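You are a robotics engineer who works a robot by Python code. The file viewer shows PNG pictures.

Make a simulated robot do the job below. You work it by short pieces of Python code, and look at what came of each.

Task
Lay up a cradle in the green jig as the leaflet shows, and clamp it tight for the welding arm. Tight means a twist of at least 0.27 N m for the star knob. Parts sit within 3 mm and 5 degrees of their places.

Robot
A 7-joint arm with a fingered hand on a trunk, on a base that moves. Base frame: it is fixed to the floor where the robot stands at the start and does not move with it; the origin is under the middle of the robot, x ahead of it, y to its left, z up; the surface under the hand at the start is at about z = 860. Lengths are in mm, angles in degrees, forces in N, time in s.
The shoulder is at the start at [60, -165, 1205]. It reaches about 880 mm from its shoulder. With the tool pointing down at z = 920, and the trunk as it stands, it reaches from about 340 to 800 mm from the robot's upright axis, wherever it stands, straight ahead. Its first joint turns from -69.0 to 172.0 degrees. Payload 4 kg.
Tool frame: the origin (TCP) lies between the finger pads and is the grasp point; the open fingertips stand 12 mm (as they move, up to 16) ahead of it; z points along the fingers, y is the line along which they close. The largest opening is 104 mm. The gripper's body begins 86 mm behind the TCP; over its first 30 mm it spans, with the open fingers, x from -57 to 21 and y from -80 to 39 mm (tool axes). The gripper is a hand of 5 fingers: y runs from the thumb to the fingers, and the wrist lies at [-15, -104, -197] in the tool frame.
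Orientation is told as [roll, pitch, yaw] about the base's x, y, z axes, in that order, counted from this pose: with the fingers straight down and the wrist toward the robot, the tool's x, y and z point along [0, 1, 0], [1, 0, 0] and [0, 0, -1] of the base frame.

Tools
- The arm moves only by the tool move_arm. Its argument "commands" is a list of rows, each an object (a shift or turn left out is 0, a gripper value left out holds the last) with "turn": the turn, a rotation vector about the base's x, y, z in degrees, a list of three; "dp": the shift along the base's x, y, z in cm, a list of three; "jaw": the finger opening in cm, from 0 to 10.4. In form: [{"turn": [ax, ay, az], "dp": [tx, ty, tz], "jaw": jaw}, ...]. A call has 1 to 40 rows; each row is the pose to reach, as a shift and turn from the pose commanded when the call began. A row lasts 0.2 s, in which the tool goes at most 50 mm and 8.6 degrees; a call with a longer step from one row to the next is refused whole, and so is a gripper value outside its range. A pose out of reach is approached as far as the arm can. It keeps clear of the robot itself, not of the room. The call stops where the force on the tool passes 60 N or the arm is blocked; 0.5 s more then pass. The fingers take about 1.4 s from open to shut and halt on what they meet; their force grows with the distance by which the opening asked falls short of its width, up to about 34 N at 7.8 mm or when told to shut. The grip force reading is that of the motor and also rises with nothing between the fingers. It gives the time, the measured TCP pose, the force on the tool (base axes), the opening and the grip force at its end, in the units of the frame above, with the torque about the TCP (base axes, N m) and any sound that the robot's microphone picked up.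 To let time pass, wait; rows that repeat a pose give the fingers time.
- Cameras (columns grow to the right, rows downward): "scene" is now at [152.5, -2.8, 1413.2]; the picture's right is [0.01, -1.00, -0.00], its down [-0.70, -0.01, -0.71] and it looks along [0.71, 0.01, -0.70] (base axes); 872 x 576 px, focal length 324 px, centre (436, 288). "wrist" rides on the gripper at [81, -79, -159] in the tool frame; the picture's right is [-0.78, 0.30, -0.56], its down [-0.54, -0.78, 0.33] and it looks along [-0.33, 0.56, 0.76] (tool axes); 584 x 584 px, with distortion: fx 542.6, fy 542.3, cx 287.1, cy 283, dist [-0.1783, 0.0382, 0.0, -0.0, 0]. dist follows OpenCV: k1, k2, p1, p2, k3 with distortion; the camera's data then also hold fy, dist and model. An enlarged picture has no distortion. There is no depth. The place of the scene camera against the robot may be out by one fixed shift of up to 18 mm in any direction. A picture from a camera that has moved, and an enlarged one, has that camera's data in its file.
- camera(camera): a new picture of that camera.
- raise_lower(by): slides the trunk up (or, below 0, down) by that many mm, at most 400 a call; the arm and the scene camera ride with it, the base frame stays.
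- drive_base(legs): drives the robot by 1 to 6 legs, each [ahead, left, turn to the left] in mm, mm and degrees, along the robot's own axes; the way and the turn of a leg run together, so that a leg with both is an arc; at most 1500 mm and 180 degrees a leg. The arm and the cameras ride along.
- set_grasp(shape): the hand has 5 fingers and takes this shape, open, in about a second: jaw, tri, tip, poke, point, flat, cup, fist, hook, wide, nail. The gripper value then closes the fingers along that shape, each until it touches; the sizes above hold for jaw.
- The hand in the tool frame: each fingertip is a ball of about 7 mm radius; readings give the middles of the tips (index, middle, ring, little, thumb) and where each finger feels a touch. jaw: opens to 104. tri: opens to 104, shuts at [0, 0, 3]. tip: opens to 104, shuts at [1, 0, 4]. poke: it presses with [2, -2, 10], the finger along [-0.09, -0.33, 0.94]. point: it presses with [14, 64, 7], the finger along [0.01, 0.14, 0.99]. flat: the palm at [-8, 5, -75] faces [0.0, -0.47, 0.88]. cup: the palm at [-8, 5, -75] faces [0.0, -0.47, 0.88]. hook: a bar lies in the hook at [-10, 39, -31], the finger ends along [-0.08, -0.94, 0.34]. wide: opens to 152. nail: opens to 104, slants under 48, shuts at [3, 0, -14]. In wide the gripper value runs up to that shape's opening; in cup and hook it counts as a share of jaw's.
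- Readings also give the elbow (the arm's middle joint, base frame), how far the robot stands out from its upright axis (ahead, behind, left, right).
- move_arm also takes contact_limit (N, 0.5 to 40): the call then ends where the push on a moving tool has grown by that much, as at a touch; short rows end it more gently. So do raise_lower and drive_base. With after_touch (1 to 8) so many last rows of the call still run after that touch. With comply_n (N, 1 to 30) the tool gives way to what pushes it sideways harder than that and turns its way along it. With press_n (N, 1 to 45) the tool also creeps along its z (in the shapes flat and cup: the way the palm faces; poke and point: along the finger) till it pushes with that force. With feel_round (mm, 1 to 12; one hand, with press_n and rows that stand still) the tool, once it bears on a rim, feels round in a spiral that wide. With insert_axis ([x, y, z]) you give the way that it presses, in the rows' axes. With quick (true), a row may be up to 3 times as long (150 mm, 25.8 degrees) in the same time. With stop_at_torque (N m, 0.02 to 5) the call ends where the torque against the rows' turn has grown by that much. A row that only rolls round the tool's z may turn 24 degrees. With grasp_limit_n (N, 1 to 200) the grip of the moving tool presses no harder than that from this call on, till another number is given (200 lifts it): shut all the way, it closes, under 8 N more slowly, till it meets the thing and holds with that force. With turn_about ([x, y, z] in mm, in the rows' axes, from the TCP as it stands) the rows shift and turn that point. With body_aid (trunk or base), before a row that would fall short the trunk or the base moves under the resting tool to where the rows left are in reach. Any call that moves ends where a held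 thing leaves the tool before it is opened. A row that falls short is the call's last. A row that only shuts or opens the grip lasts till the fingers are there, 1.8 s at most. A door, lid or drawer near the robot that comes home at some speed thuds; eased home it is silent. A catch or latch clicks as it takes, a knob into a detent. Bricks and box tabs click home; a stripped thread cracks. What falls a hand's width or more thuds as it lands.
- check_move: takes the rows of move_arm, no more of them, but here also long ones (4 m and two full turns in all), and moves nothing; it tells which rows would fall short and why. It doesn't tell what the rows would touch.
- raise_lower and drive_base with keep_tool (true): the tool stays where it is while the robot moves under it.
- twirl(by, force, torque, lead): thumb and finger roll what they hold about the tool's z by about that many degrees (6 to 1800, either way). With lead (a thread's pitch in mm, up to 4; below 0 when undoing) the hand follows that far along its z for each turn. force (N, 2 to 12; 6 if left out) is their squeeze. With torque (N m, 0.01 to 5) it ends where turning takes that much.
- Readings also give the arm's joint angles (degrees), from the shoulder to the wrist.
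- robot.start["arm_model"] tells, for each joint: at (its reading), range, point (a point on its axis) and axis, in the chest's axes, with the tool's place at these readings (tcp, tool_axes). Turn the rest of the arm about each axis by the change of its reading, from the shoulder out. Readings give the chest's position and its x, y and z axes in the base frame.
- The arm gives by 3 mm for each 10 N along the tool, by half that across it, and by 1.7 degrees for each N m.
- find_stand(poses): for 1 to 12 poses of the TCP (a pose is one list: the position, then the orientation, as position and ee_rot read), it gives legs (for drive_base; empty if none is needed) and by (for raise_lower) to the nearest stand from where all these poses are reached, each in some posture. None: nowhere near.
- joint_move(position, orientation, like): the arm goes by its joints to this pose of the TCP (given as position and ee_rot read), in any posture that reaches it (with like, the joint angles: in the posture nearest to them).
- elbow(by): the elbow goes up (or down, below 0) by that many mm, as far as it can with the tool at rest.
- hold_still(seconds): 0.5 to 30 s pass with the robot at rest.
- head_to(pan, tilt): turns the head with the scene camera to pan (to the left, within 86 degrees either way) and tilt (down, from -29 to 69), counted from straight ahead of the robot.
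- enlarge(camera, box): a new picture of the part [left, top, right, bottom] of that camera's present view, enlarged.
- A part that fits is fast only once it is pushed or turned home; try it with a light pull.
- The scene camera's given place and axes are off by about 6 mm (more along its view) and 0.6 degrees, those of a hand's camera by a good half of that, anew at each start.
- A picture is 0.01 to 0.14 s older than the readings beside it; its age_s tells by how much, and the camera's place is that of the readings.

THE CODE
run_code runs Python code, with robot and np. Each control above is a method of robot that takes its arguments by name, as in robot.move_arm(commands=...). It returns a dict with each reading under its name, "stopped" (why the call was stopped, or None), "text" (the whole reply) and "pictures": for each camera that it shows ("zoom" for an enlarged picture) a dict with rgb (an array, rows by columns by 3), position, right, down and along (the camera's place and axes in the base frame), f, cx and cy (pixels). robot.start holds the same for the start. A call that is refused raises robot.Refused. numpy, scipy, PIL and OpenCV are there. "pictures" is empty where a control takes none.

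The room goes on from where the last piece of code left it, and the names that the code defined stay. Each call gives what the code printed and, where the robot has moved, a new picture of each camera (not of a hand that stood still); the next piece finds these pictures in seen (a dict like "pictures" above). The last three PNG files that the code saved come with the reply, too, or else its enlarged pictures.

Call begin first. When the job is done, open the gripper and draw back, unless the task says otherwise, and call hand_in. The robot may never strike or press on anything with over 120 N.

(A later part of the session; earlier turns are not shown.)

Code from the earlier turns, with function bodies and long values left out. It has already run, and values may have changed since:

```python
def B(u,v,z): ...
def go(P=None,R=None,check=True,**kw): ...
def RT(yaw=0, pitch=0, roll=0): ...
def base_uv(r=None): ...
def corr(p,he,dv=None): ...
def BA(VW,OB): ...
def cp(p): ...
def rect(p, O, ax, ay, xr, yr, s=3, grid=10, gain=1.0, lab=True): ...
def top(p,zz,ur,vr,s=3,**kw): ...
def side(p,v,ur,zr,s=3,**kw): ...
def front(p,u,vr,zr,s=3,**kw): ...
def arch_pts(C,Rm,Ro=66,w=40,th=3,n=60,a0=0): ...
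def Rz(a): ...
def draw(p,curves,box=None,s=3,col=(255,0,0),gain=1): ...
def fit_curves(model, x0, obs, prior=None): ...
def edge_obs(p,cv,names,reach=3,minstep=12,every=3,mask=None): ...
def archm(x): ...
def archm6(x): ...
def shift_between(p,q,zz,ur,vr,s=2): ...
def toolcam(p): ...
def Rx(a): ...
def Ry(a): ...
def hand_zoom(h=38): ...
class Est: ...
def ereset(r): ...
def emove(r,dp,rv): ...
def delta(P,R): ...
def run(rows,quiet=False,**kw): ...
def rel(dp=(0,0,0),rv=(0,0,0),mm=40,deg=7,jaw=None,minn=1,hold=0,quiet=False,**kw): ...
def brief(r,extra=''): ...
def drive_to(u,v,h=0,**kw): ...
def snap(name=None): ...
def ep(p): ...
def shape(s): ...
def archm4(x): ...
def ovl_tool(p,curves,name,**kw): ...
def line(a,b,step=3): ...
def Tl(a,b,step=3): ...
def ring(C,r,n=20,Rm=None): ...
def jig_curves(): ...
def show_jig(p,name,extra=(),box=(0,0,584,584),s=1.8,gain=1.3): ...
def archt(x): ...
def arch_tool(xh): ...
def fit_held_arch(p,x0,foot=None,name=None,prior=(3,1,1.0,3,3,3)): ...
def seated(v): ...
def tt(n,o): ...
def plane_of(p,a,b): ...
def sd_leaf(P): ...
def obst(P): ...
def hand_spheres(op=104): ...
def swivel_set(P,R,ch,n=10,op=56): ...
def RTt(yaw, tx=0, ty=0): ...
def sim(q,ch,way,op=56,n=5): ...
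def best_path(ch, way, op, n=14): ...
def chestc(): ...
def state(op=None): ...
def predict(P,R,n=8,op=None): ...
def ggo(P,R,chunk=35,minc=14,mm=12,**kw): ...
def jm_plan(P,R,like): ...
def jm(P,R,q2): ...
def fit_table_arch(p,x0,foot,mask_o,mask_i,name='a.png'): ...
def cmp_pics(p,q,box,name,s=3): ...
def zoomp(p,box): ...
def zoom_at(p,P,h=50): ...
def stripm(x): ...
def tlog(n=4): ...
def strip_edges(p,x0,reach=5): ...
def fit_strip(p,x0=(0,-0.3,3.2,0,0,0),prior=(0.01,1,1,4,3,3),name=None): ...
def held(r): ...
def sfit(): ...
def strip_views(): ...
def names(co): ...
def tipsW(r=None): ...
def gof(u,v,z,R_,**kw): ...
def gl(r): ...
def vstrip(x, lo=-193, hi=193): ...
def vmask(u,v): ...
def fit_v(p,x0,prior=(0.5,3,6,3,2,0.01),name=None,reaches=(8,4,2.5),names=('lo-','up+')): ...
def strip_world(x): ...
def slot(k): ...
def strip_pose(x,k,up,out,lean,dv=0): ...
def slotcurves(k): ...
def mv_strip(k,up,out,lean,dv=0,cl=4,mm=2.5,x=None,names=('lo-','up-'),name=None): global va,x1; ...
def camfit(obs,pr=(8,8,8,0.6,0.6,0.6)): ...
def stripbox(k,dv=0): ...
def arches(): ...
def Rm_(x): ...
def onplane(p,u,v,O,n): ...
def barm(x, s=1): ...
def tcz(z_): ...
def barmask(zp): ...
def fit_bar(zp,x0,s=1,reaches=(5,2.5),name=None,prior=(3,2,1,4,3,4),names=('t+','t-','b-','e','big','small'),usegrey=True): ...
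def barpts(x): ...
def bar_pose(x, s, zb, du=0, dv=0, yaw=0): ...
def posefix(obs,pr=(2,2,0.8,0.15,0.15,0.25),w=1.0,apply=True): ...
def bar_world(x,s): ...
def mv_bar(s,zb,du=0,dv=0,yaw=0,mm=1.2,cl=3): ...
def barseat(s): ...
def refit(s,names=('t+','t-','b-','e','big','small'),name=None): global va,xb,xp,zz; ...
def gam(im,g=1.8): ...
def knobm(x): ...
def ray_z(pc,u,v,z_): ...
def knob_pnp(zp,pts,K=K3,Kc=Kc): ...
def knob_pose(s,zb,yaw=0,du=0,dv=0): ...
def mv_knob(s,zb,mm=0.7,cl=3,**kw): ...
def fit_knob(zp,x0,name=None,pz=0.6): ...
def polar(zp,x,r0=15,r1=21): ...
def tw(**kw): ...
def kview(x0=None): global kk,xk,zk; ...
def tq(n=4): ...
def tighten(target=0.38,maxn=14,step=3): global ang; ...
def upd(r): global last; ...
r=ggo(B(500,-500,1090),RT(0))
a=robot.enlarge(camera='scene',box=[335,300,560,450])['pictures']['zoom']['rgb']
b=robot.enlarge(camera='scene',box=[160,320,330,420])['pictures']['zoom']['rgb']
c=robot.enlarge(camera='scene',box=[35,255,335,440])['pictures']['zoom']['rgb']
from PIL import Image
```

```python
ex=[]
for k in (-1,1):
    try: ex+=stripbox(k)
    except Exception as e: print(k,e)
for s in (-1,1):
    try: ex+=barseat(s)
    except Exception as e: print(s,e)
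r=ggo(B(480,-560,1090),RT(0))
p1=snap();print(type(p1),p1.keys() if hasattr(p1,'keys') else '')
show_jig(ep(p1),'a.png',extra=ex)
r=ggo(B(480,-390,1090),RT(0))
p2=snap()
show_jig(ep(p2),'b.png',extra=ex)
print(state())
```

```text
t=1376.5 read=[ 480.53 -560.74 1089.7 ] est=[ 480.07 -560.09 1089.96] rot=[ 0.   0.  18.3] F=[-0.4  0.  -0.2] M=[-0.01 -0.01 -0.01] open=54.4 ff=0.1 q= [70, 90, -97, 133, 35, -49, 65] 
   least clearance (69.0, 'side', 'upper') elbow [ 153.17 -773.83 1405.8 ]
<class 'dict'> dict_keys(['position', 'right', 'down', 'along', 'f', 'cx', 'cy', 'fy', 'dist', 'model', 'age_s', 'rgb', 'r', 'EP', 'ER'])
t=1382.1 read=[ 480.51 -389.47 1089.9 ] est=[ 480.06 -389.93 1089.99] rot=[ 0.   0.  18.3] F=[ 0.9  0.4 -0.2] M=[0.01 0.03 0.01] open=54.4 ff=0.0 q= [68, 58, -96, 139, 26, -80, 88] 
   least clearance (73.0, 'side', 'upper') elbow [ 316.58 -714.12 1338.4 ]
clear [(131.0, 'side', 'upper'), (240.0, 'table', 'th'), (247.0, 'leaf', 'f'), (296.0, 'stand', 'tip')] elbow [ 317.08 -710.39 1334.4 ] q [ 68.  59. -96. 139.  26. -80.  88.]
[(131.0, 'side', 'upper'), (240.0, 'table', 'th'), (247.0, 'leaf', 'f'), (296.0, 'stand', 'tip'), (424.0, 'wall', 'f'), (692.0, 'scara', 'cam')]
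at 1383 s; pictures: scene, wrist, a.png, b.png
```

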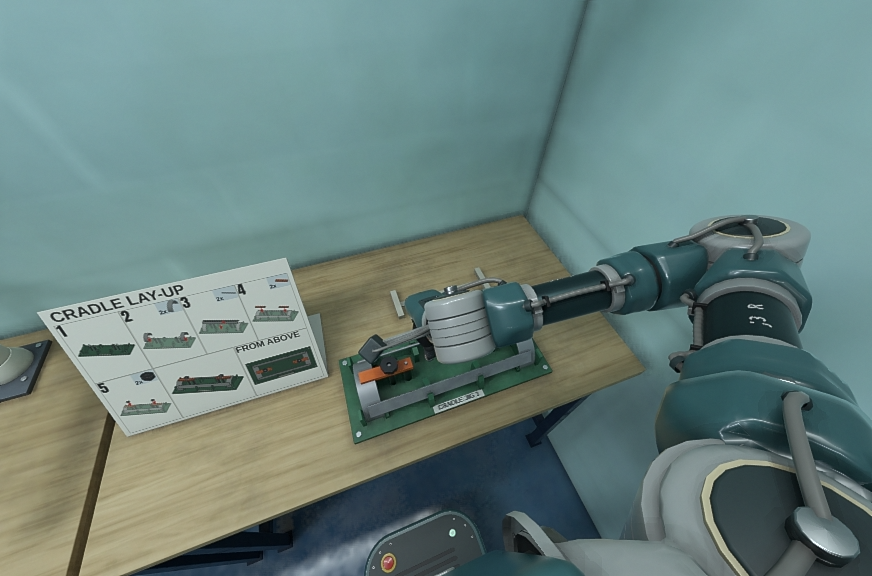

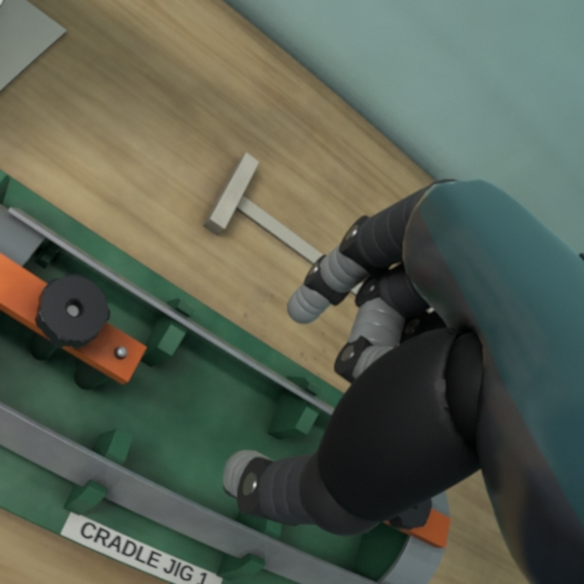

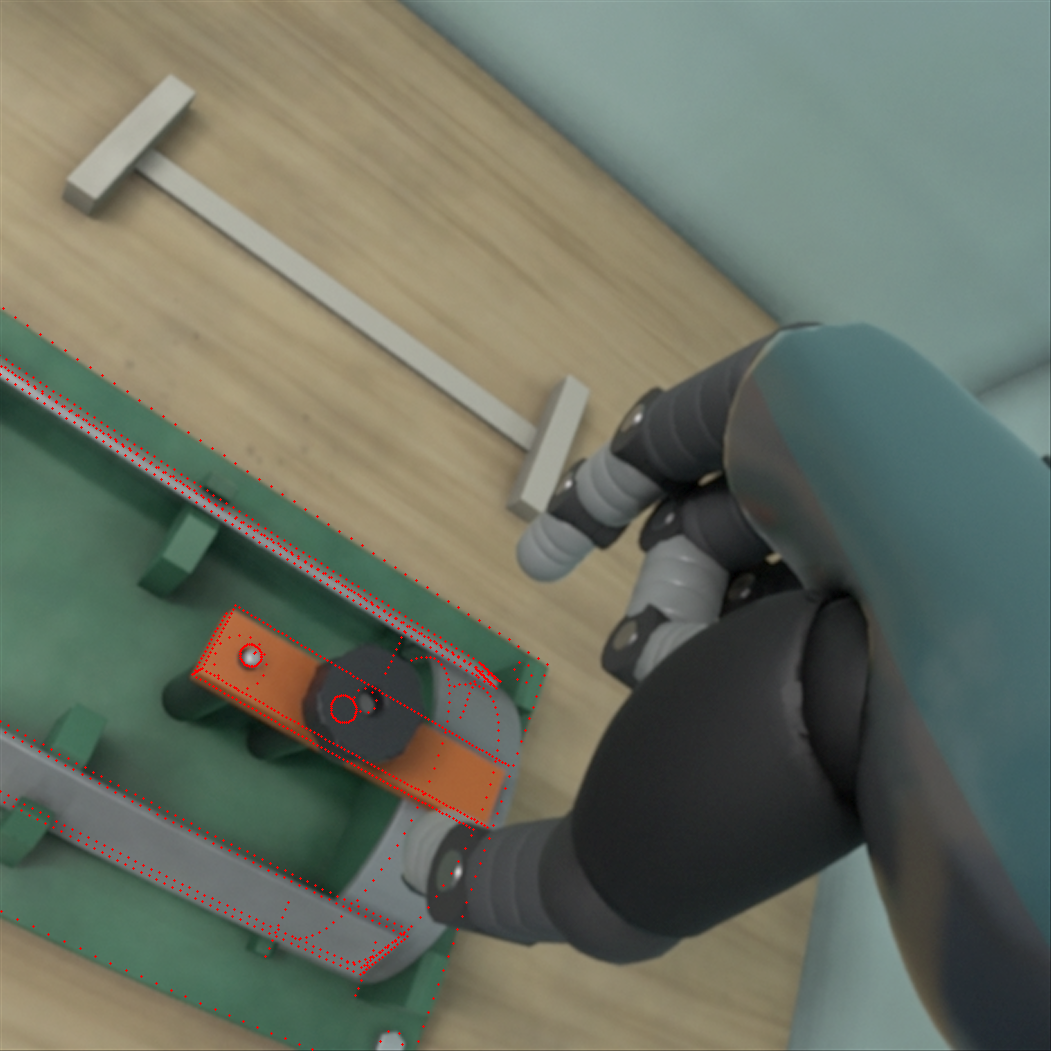

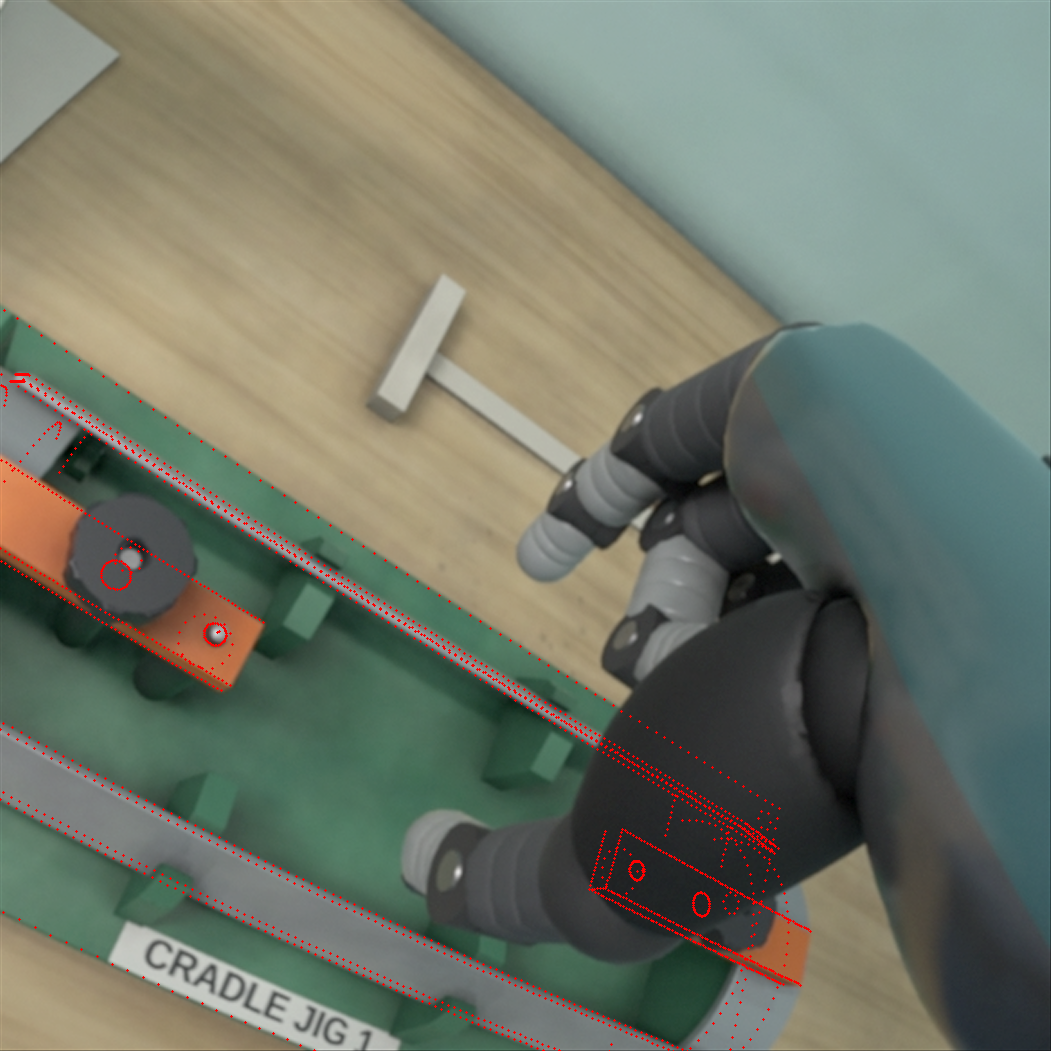

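```python
r=rel(jaw=100,hold=1)
r=upd(robot.head_to(pan=86,tilt=62))
a=robot.camera(camera='scene')['pictures']['scene']['rgb'];Image.fromarray(a).save('a.png')
r=upd(robot.head_to(pan=-86,tilt=50))
a=robot.camera(camera='scene')['pictures']['scene']['rgb'];Image.fromarray(a).save('b.png')
r=upd(robot.head_to(pan=-20,tilt=45))
print(r['stands out'],base_uv())
```

```text
t=1384.2 read=[ 479.47 -389.76 1089.5 ] est=[ 480.06 -389.93 1089.99] rot=[ 0.   0.  18.3] F=[ 0.7 -0.6  0.3] M=[ 0.01  0.   -0.02] open=97.8 ff=0.0 | mean force: [-0.13, 0.0, 0.0] q= [68, 59, -96, 139, 26, -80, 88] 
[471.0, 240.0, 240.0, 514.0] [  72.97 -273.65    0.4 ]
at 1391 s; pictures: scene, wrist, a.png, b.png
```

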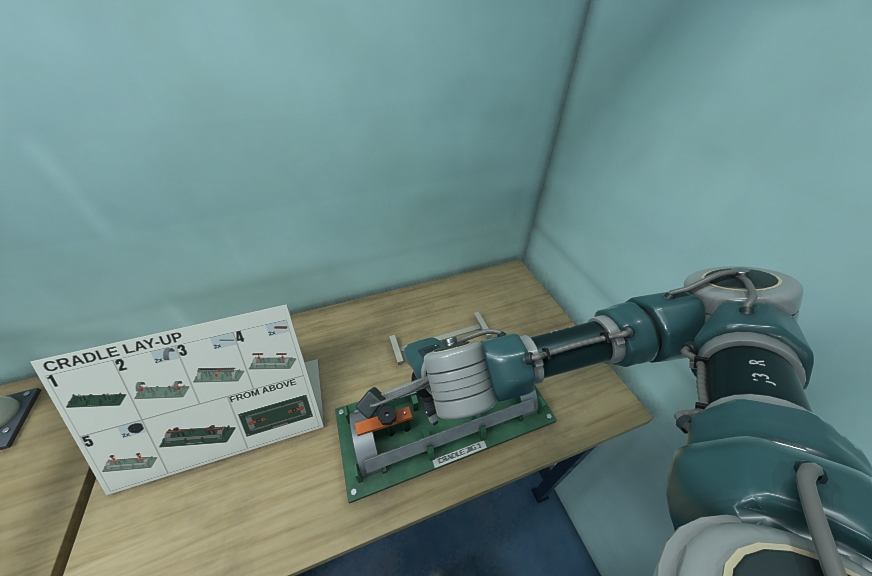

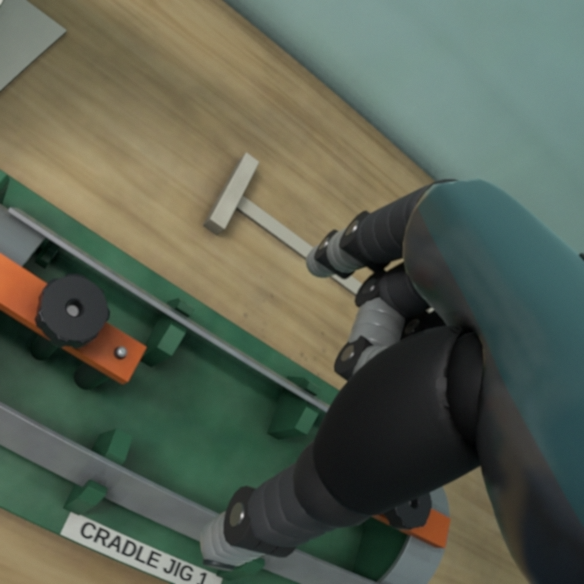

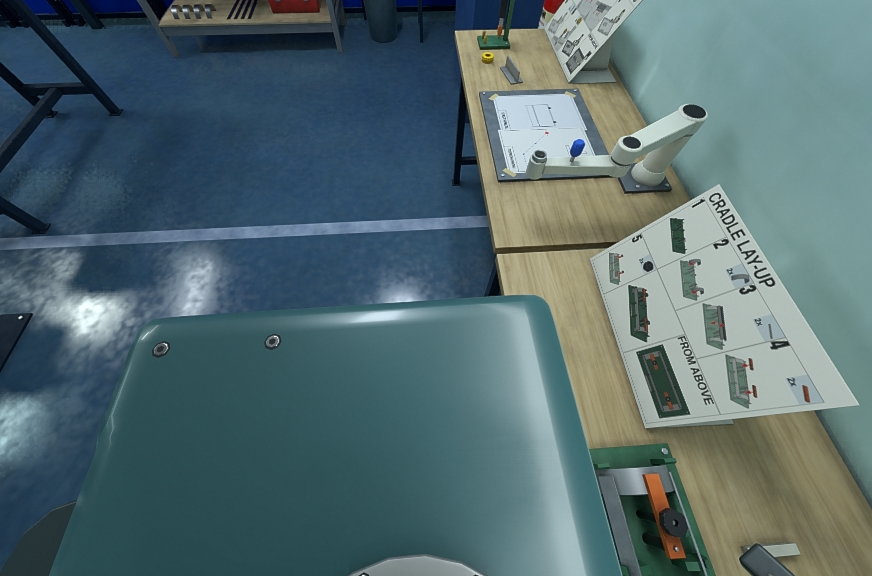

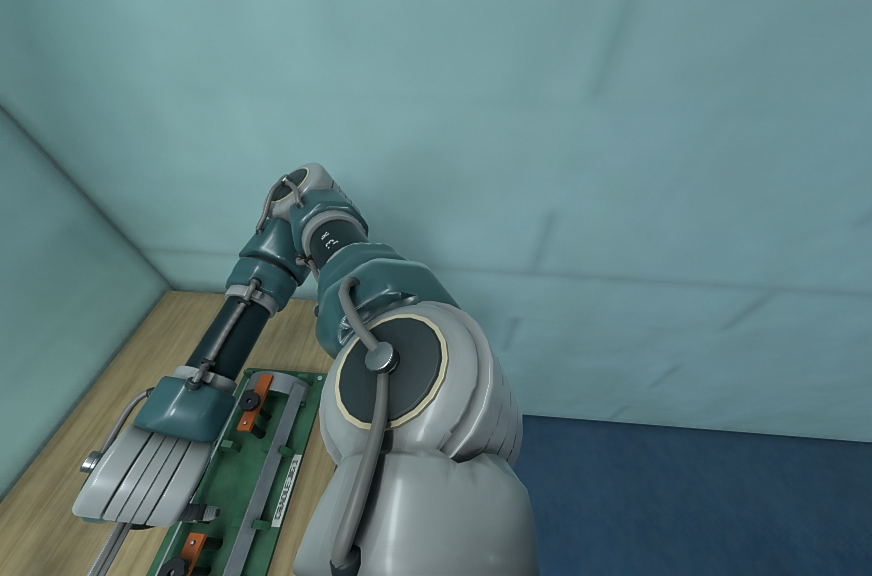

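```python
r=drive_to(-200,-235,0)
print(r['stopped'])
r=upd(robot.head_to(pan=-20,tilt=42))
r=upd(robot.hold_still(seconds=2))
s_=robot.camera(camera='scene')['pictures']['scene']
print(s_['position'])
```

```text
t=1393.7 read=[ 206.25 -350.91 1090.3 ] est=[ 206.25 -350.91 1090.3 ] rot=[-0.1  0.  18.1] F=[ 0.2 -0.6  1. ] M=[ 0.01  0.01 -0.02] open=97.7 ff=0.1 q= [68, 59, -96, 139, 27, -80, 88] 
base [-199.91 -230.59    0.2 ] [471.0, 240.0, 240.0, 514.0]
None
[  35.7 -270.2 1622. ]
at 1397 s; pictures: scene, wrist
```

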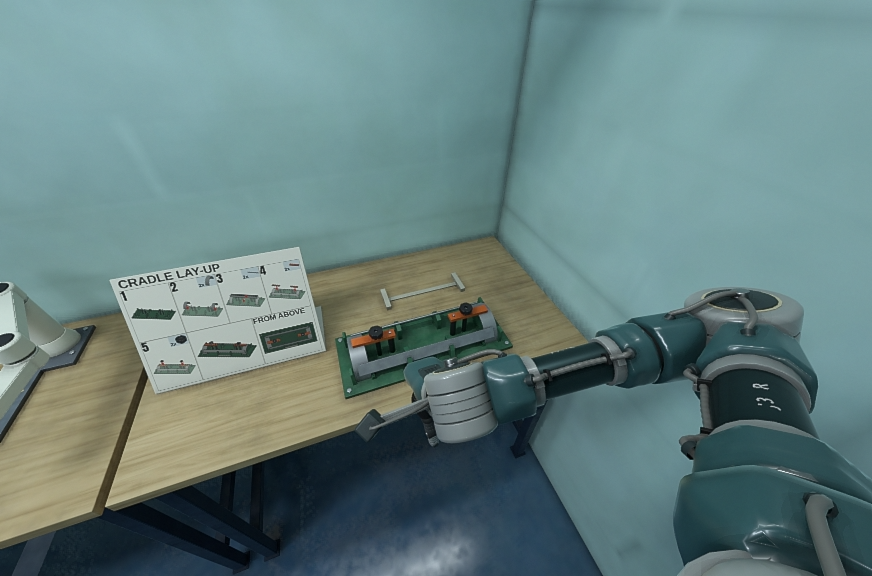

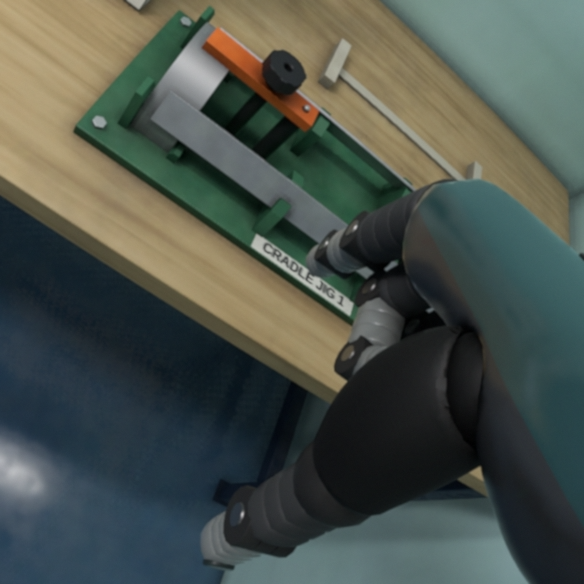

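```python
a=robot.enlarge(camera='scene',box=[330,280,520,405])['pictures']['zoom']['rgb']
im=Image.fromarray(a);im.resize((int(im.width*1.5),int(im.height*1.5)),Image.LANCZOS).save('a.png')
b=robot.enlarge(camera='wrist',box=[130,0,350,220])['pictures']['zoom']['rgb']
im=Image.fromarray(b);im.resize((int(im.width*1.5),int(im.height*1.5)),Image.LANCZOS).save('b.png')
```

```text
at 1397 s; pictures: a.png, b.png
```

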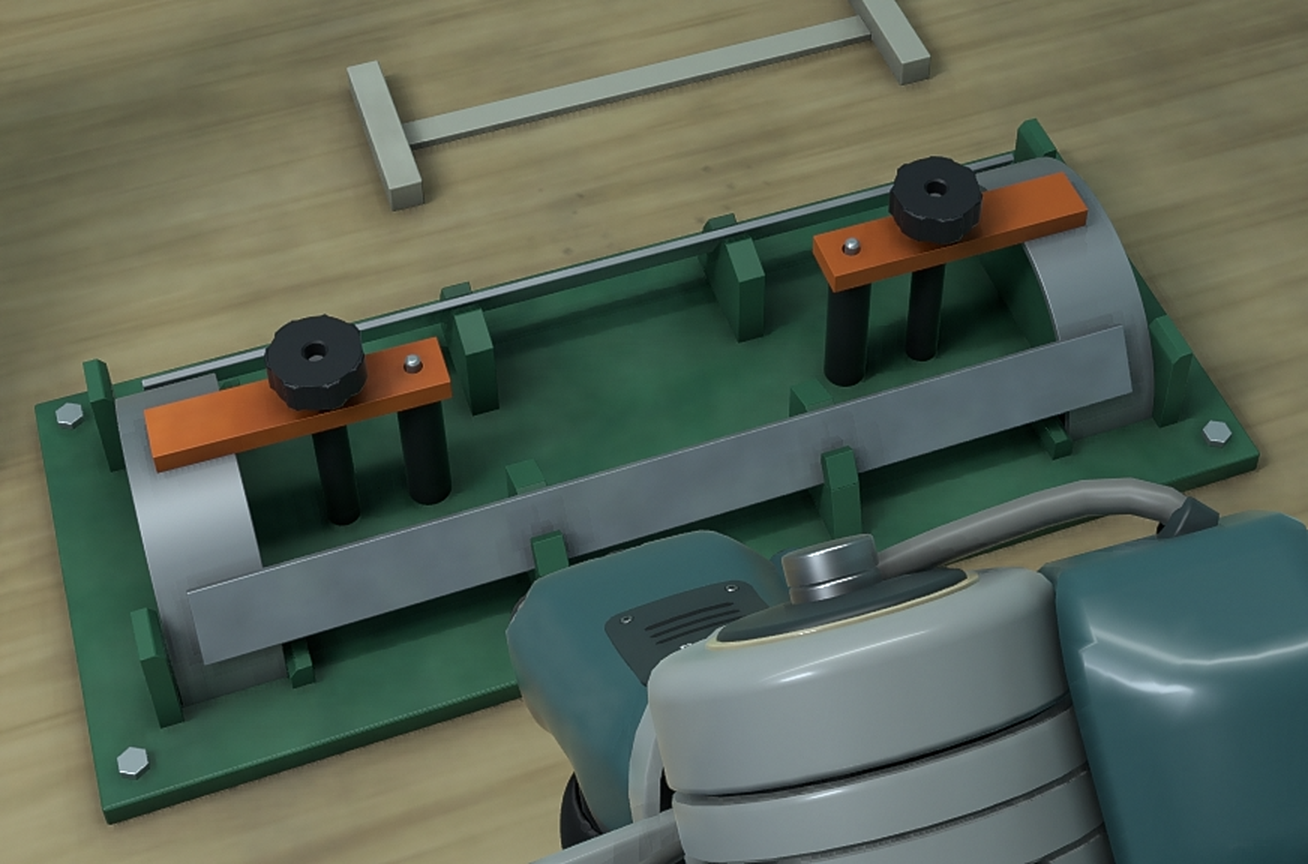

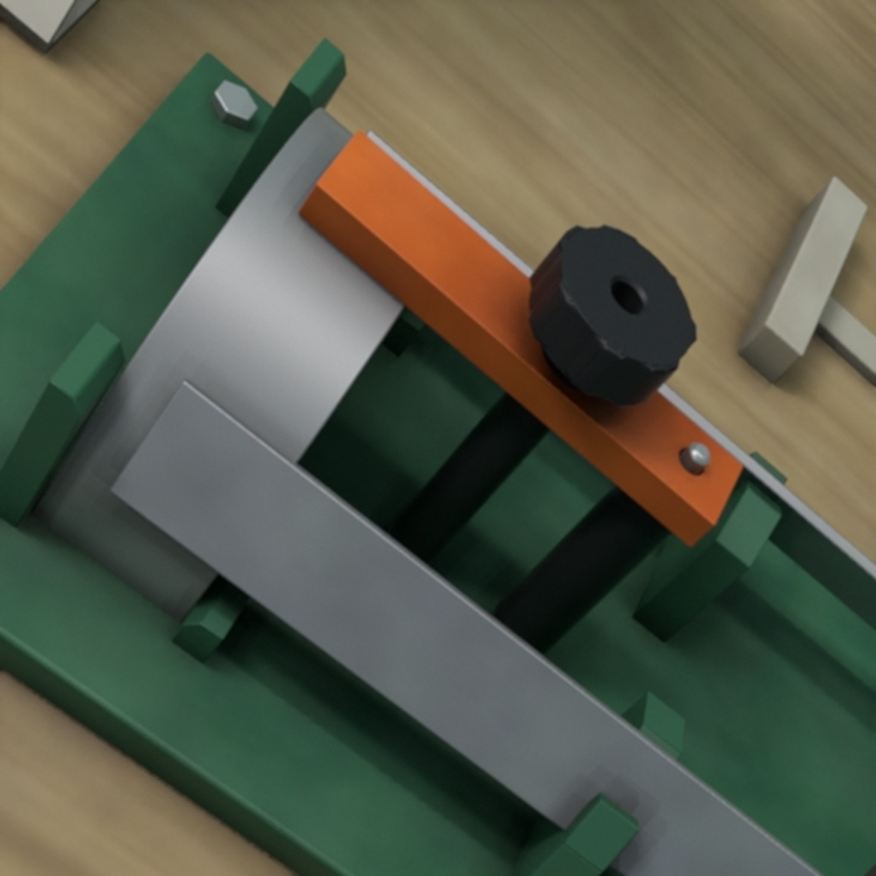

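Request:
hand_in()

```text
Handed in.
```

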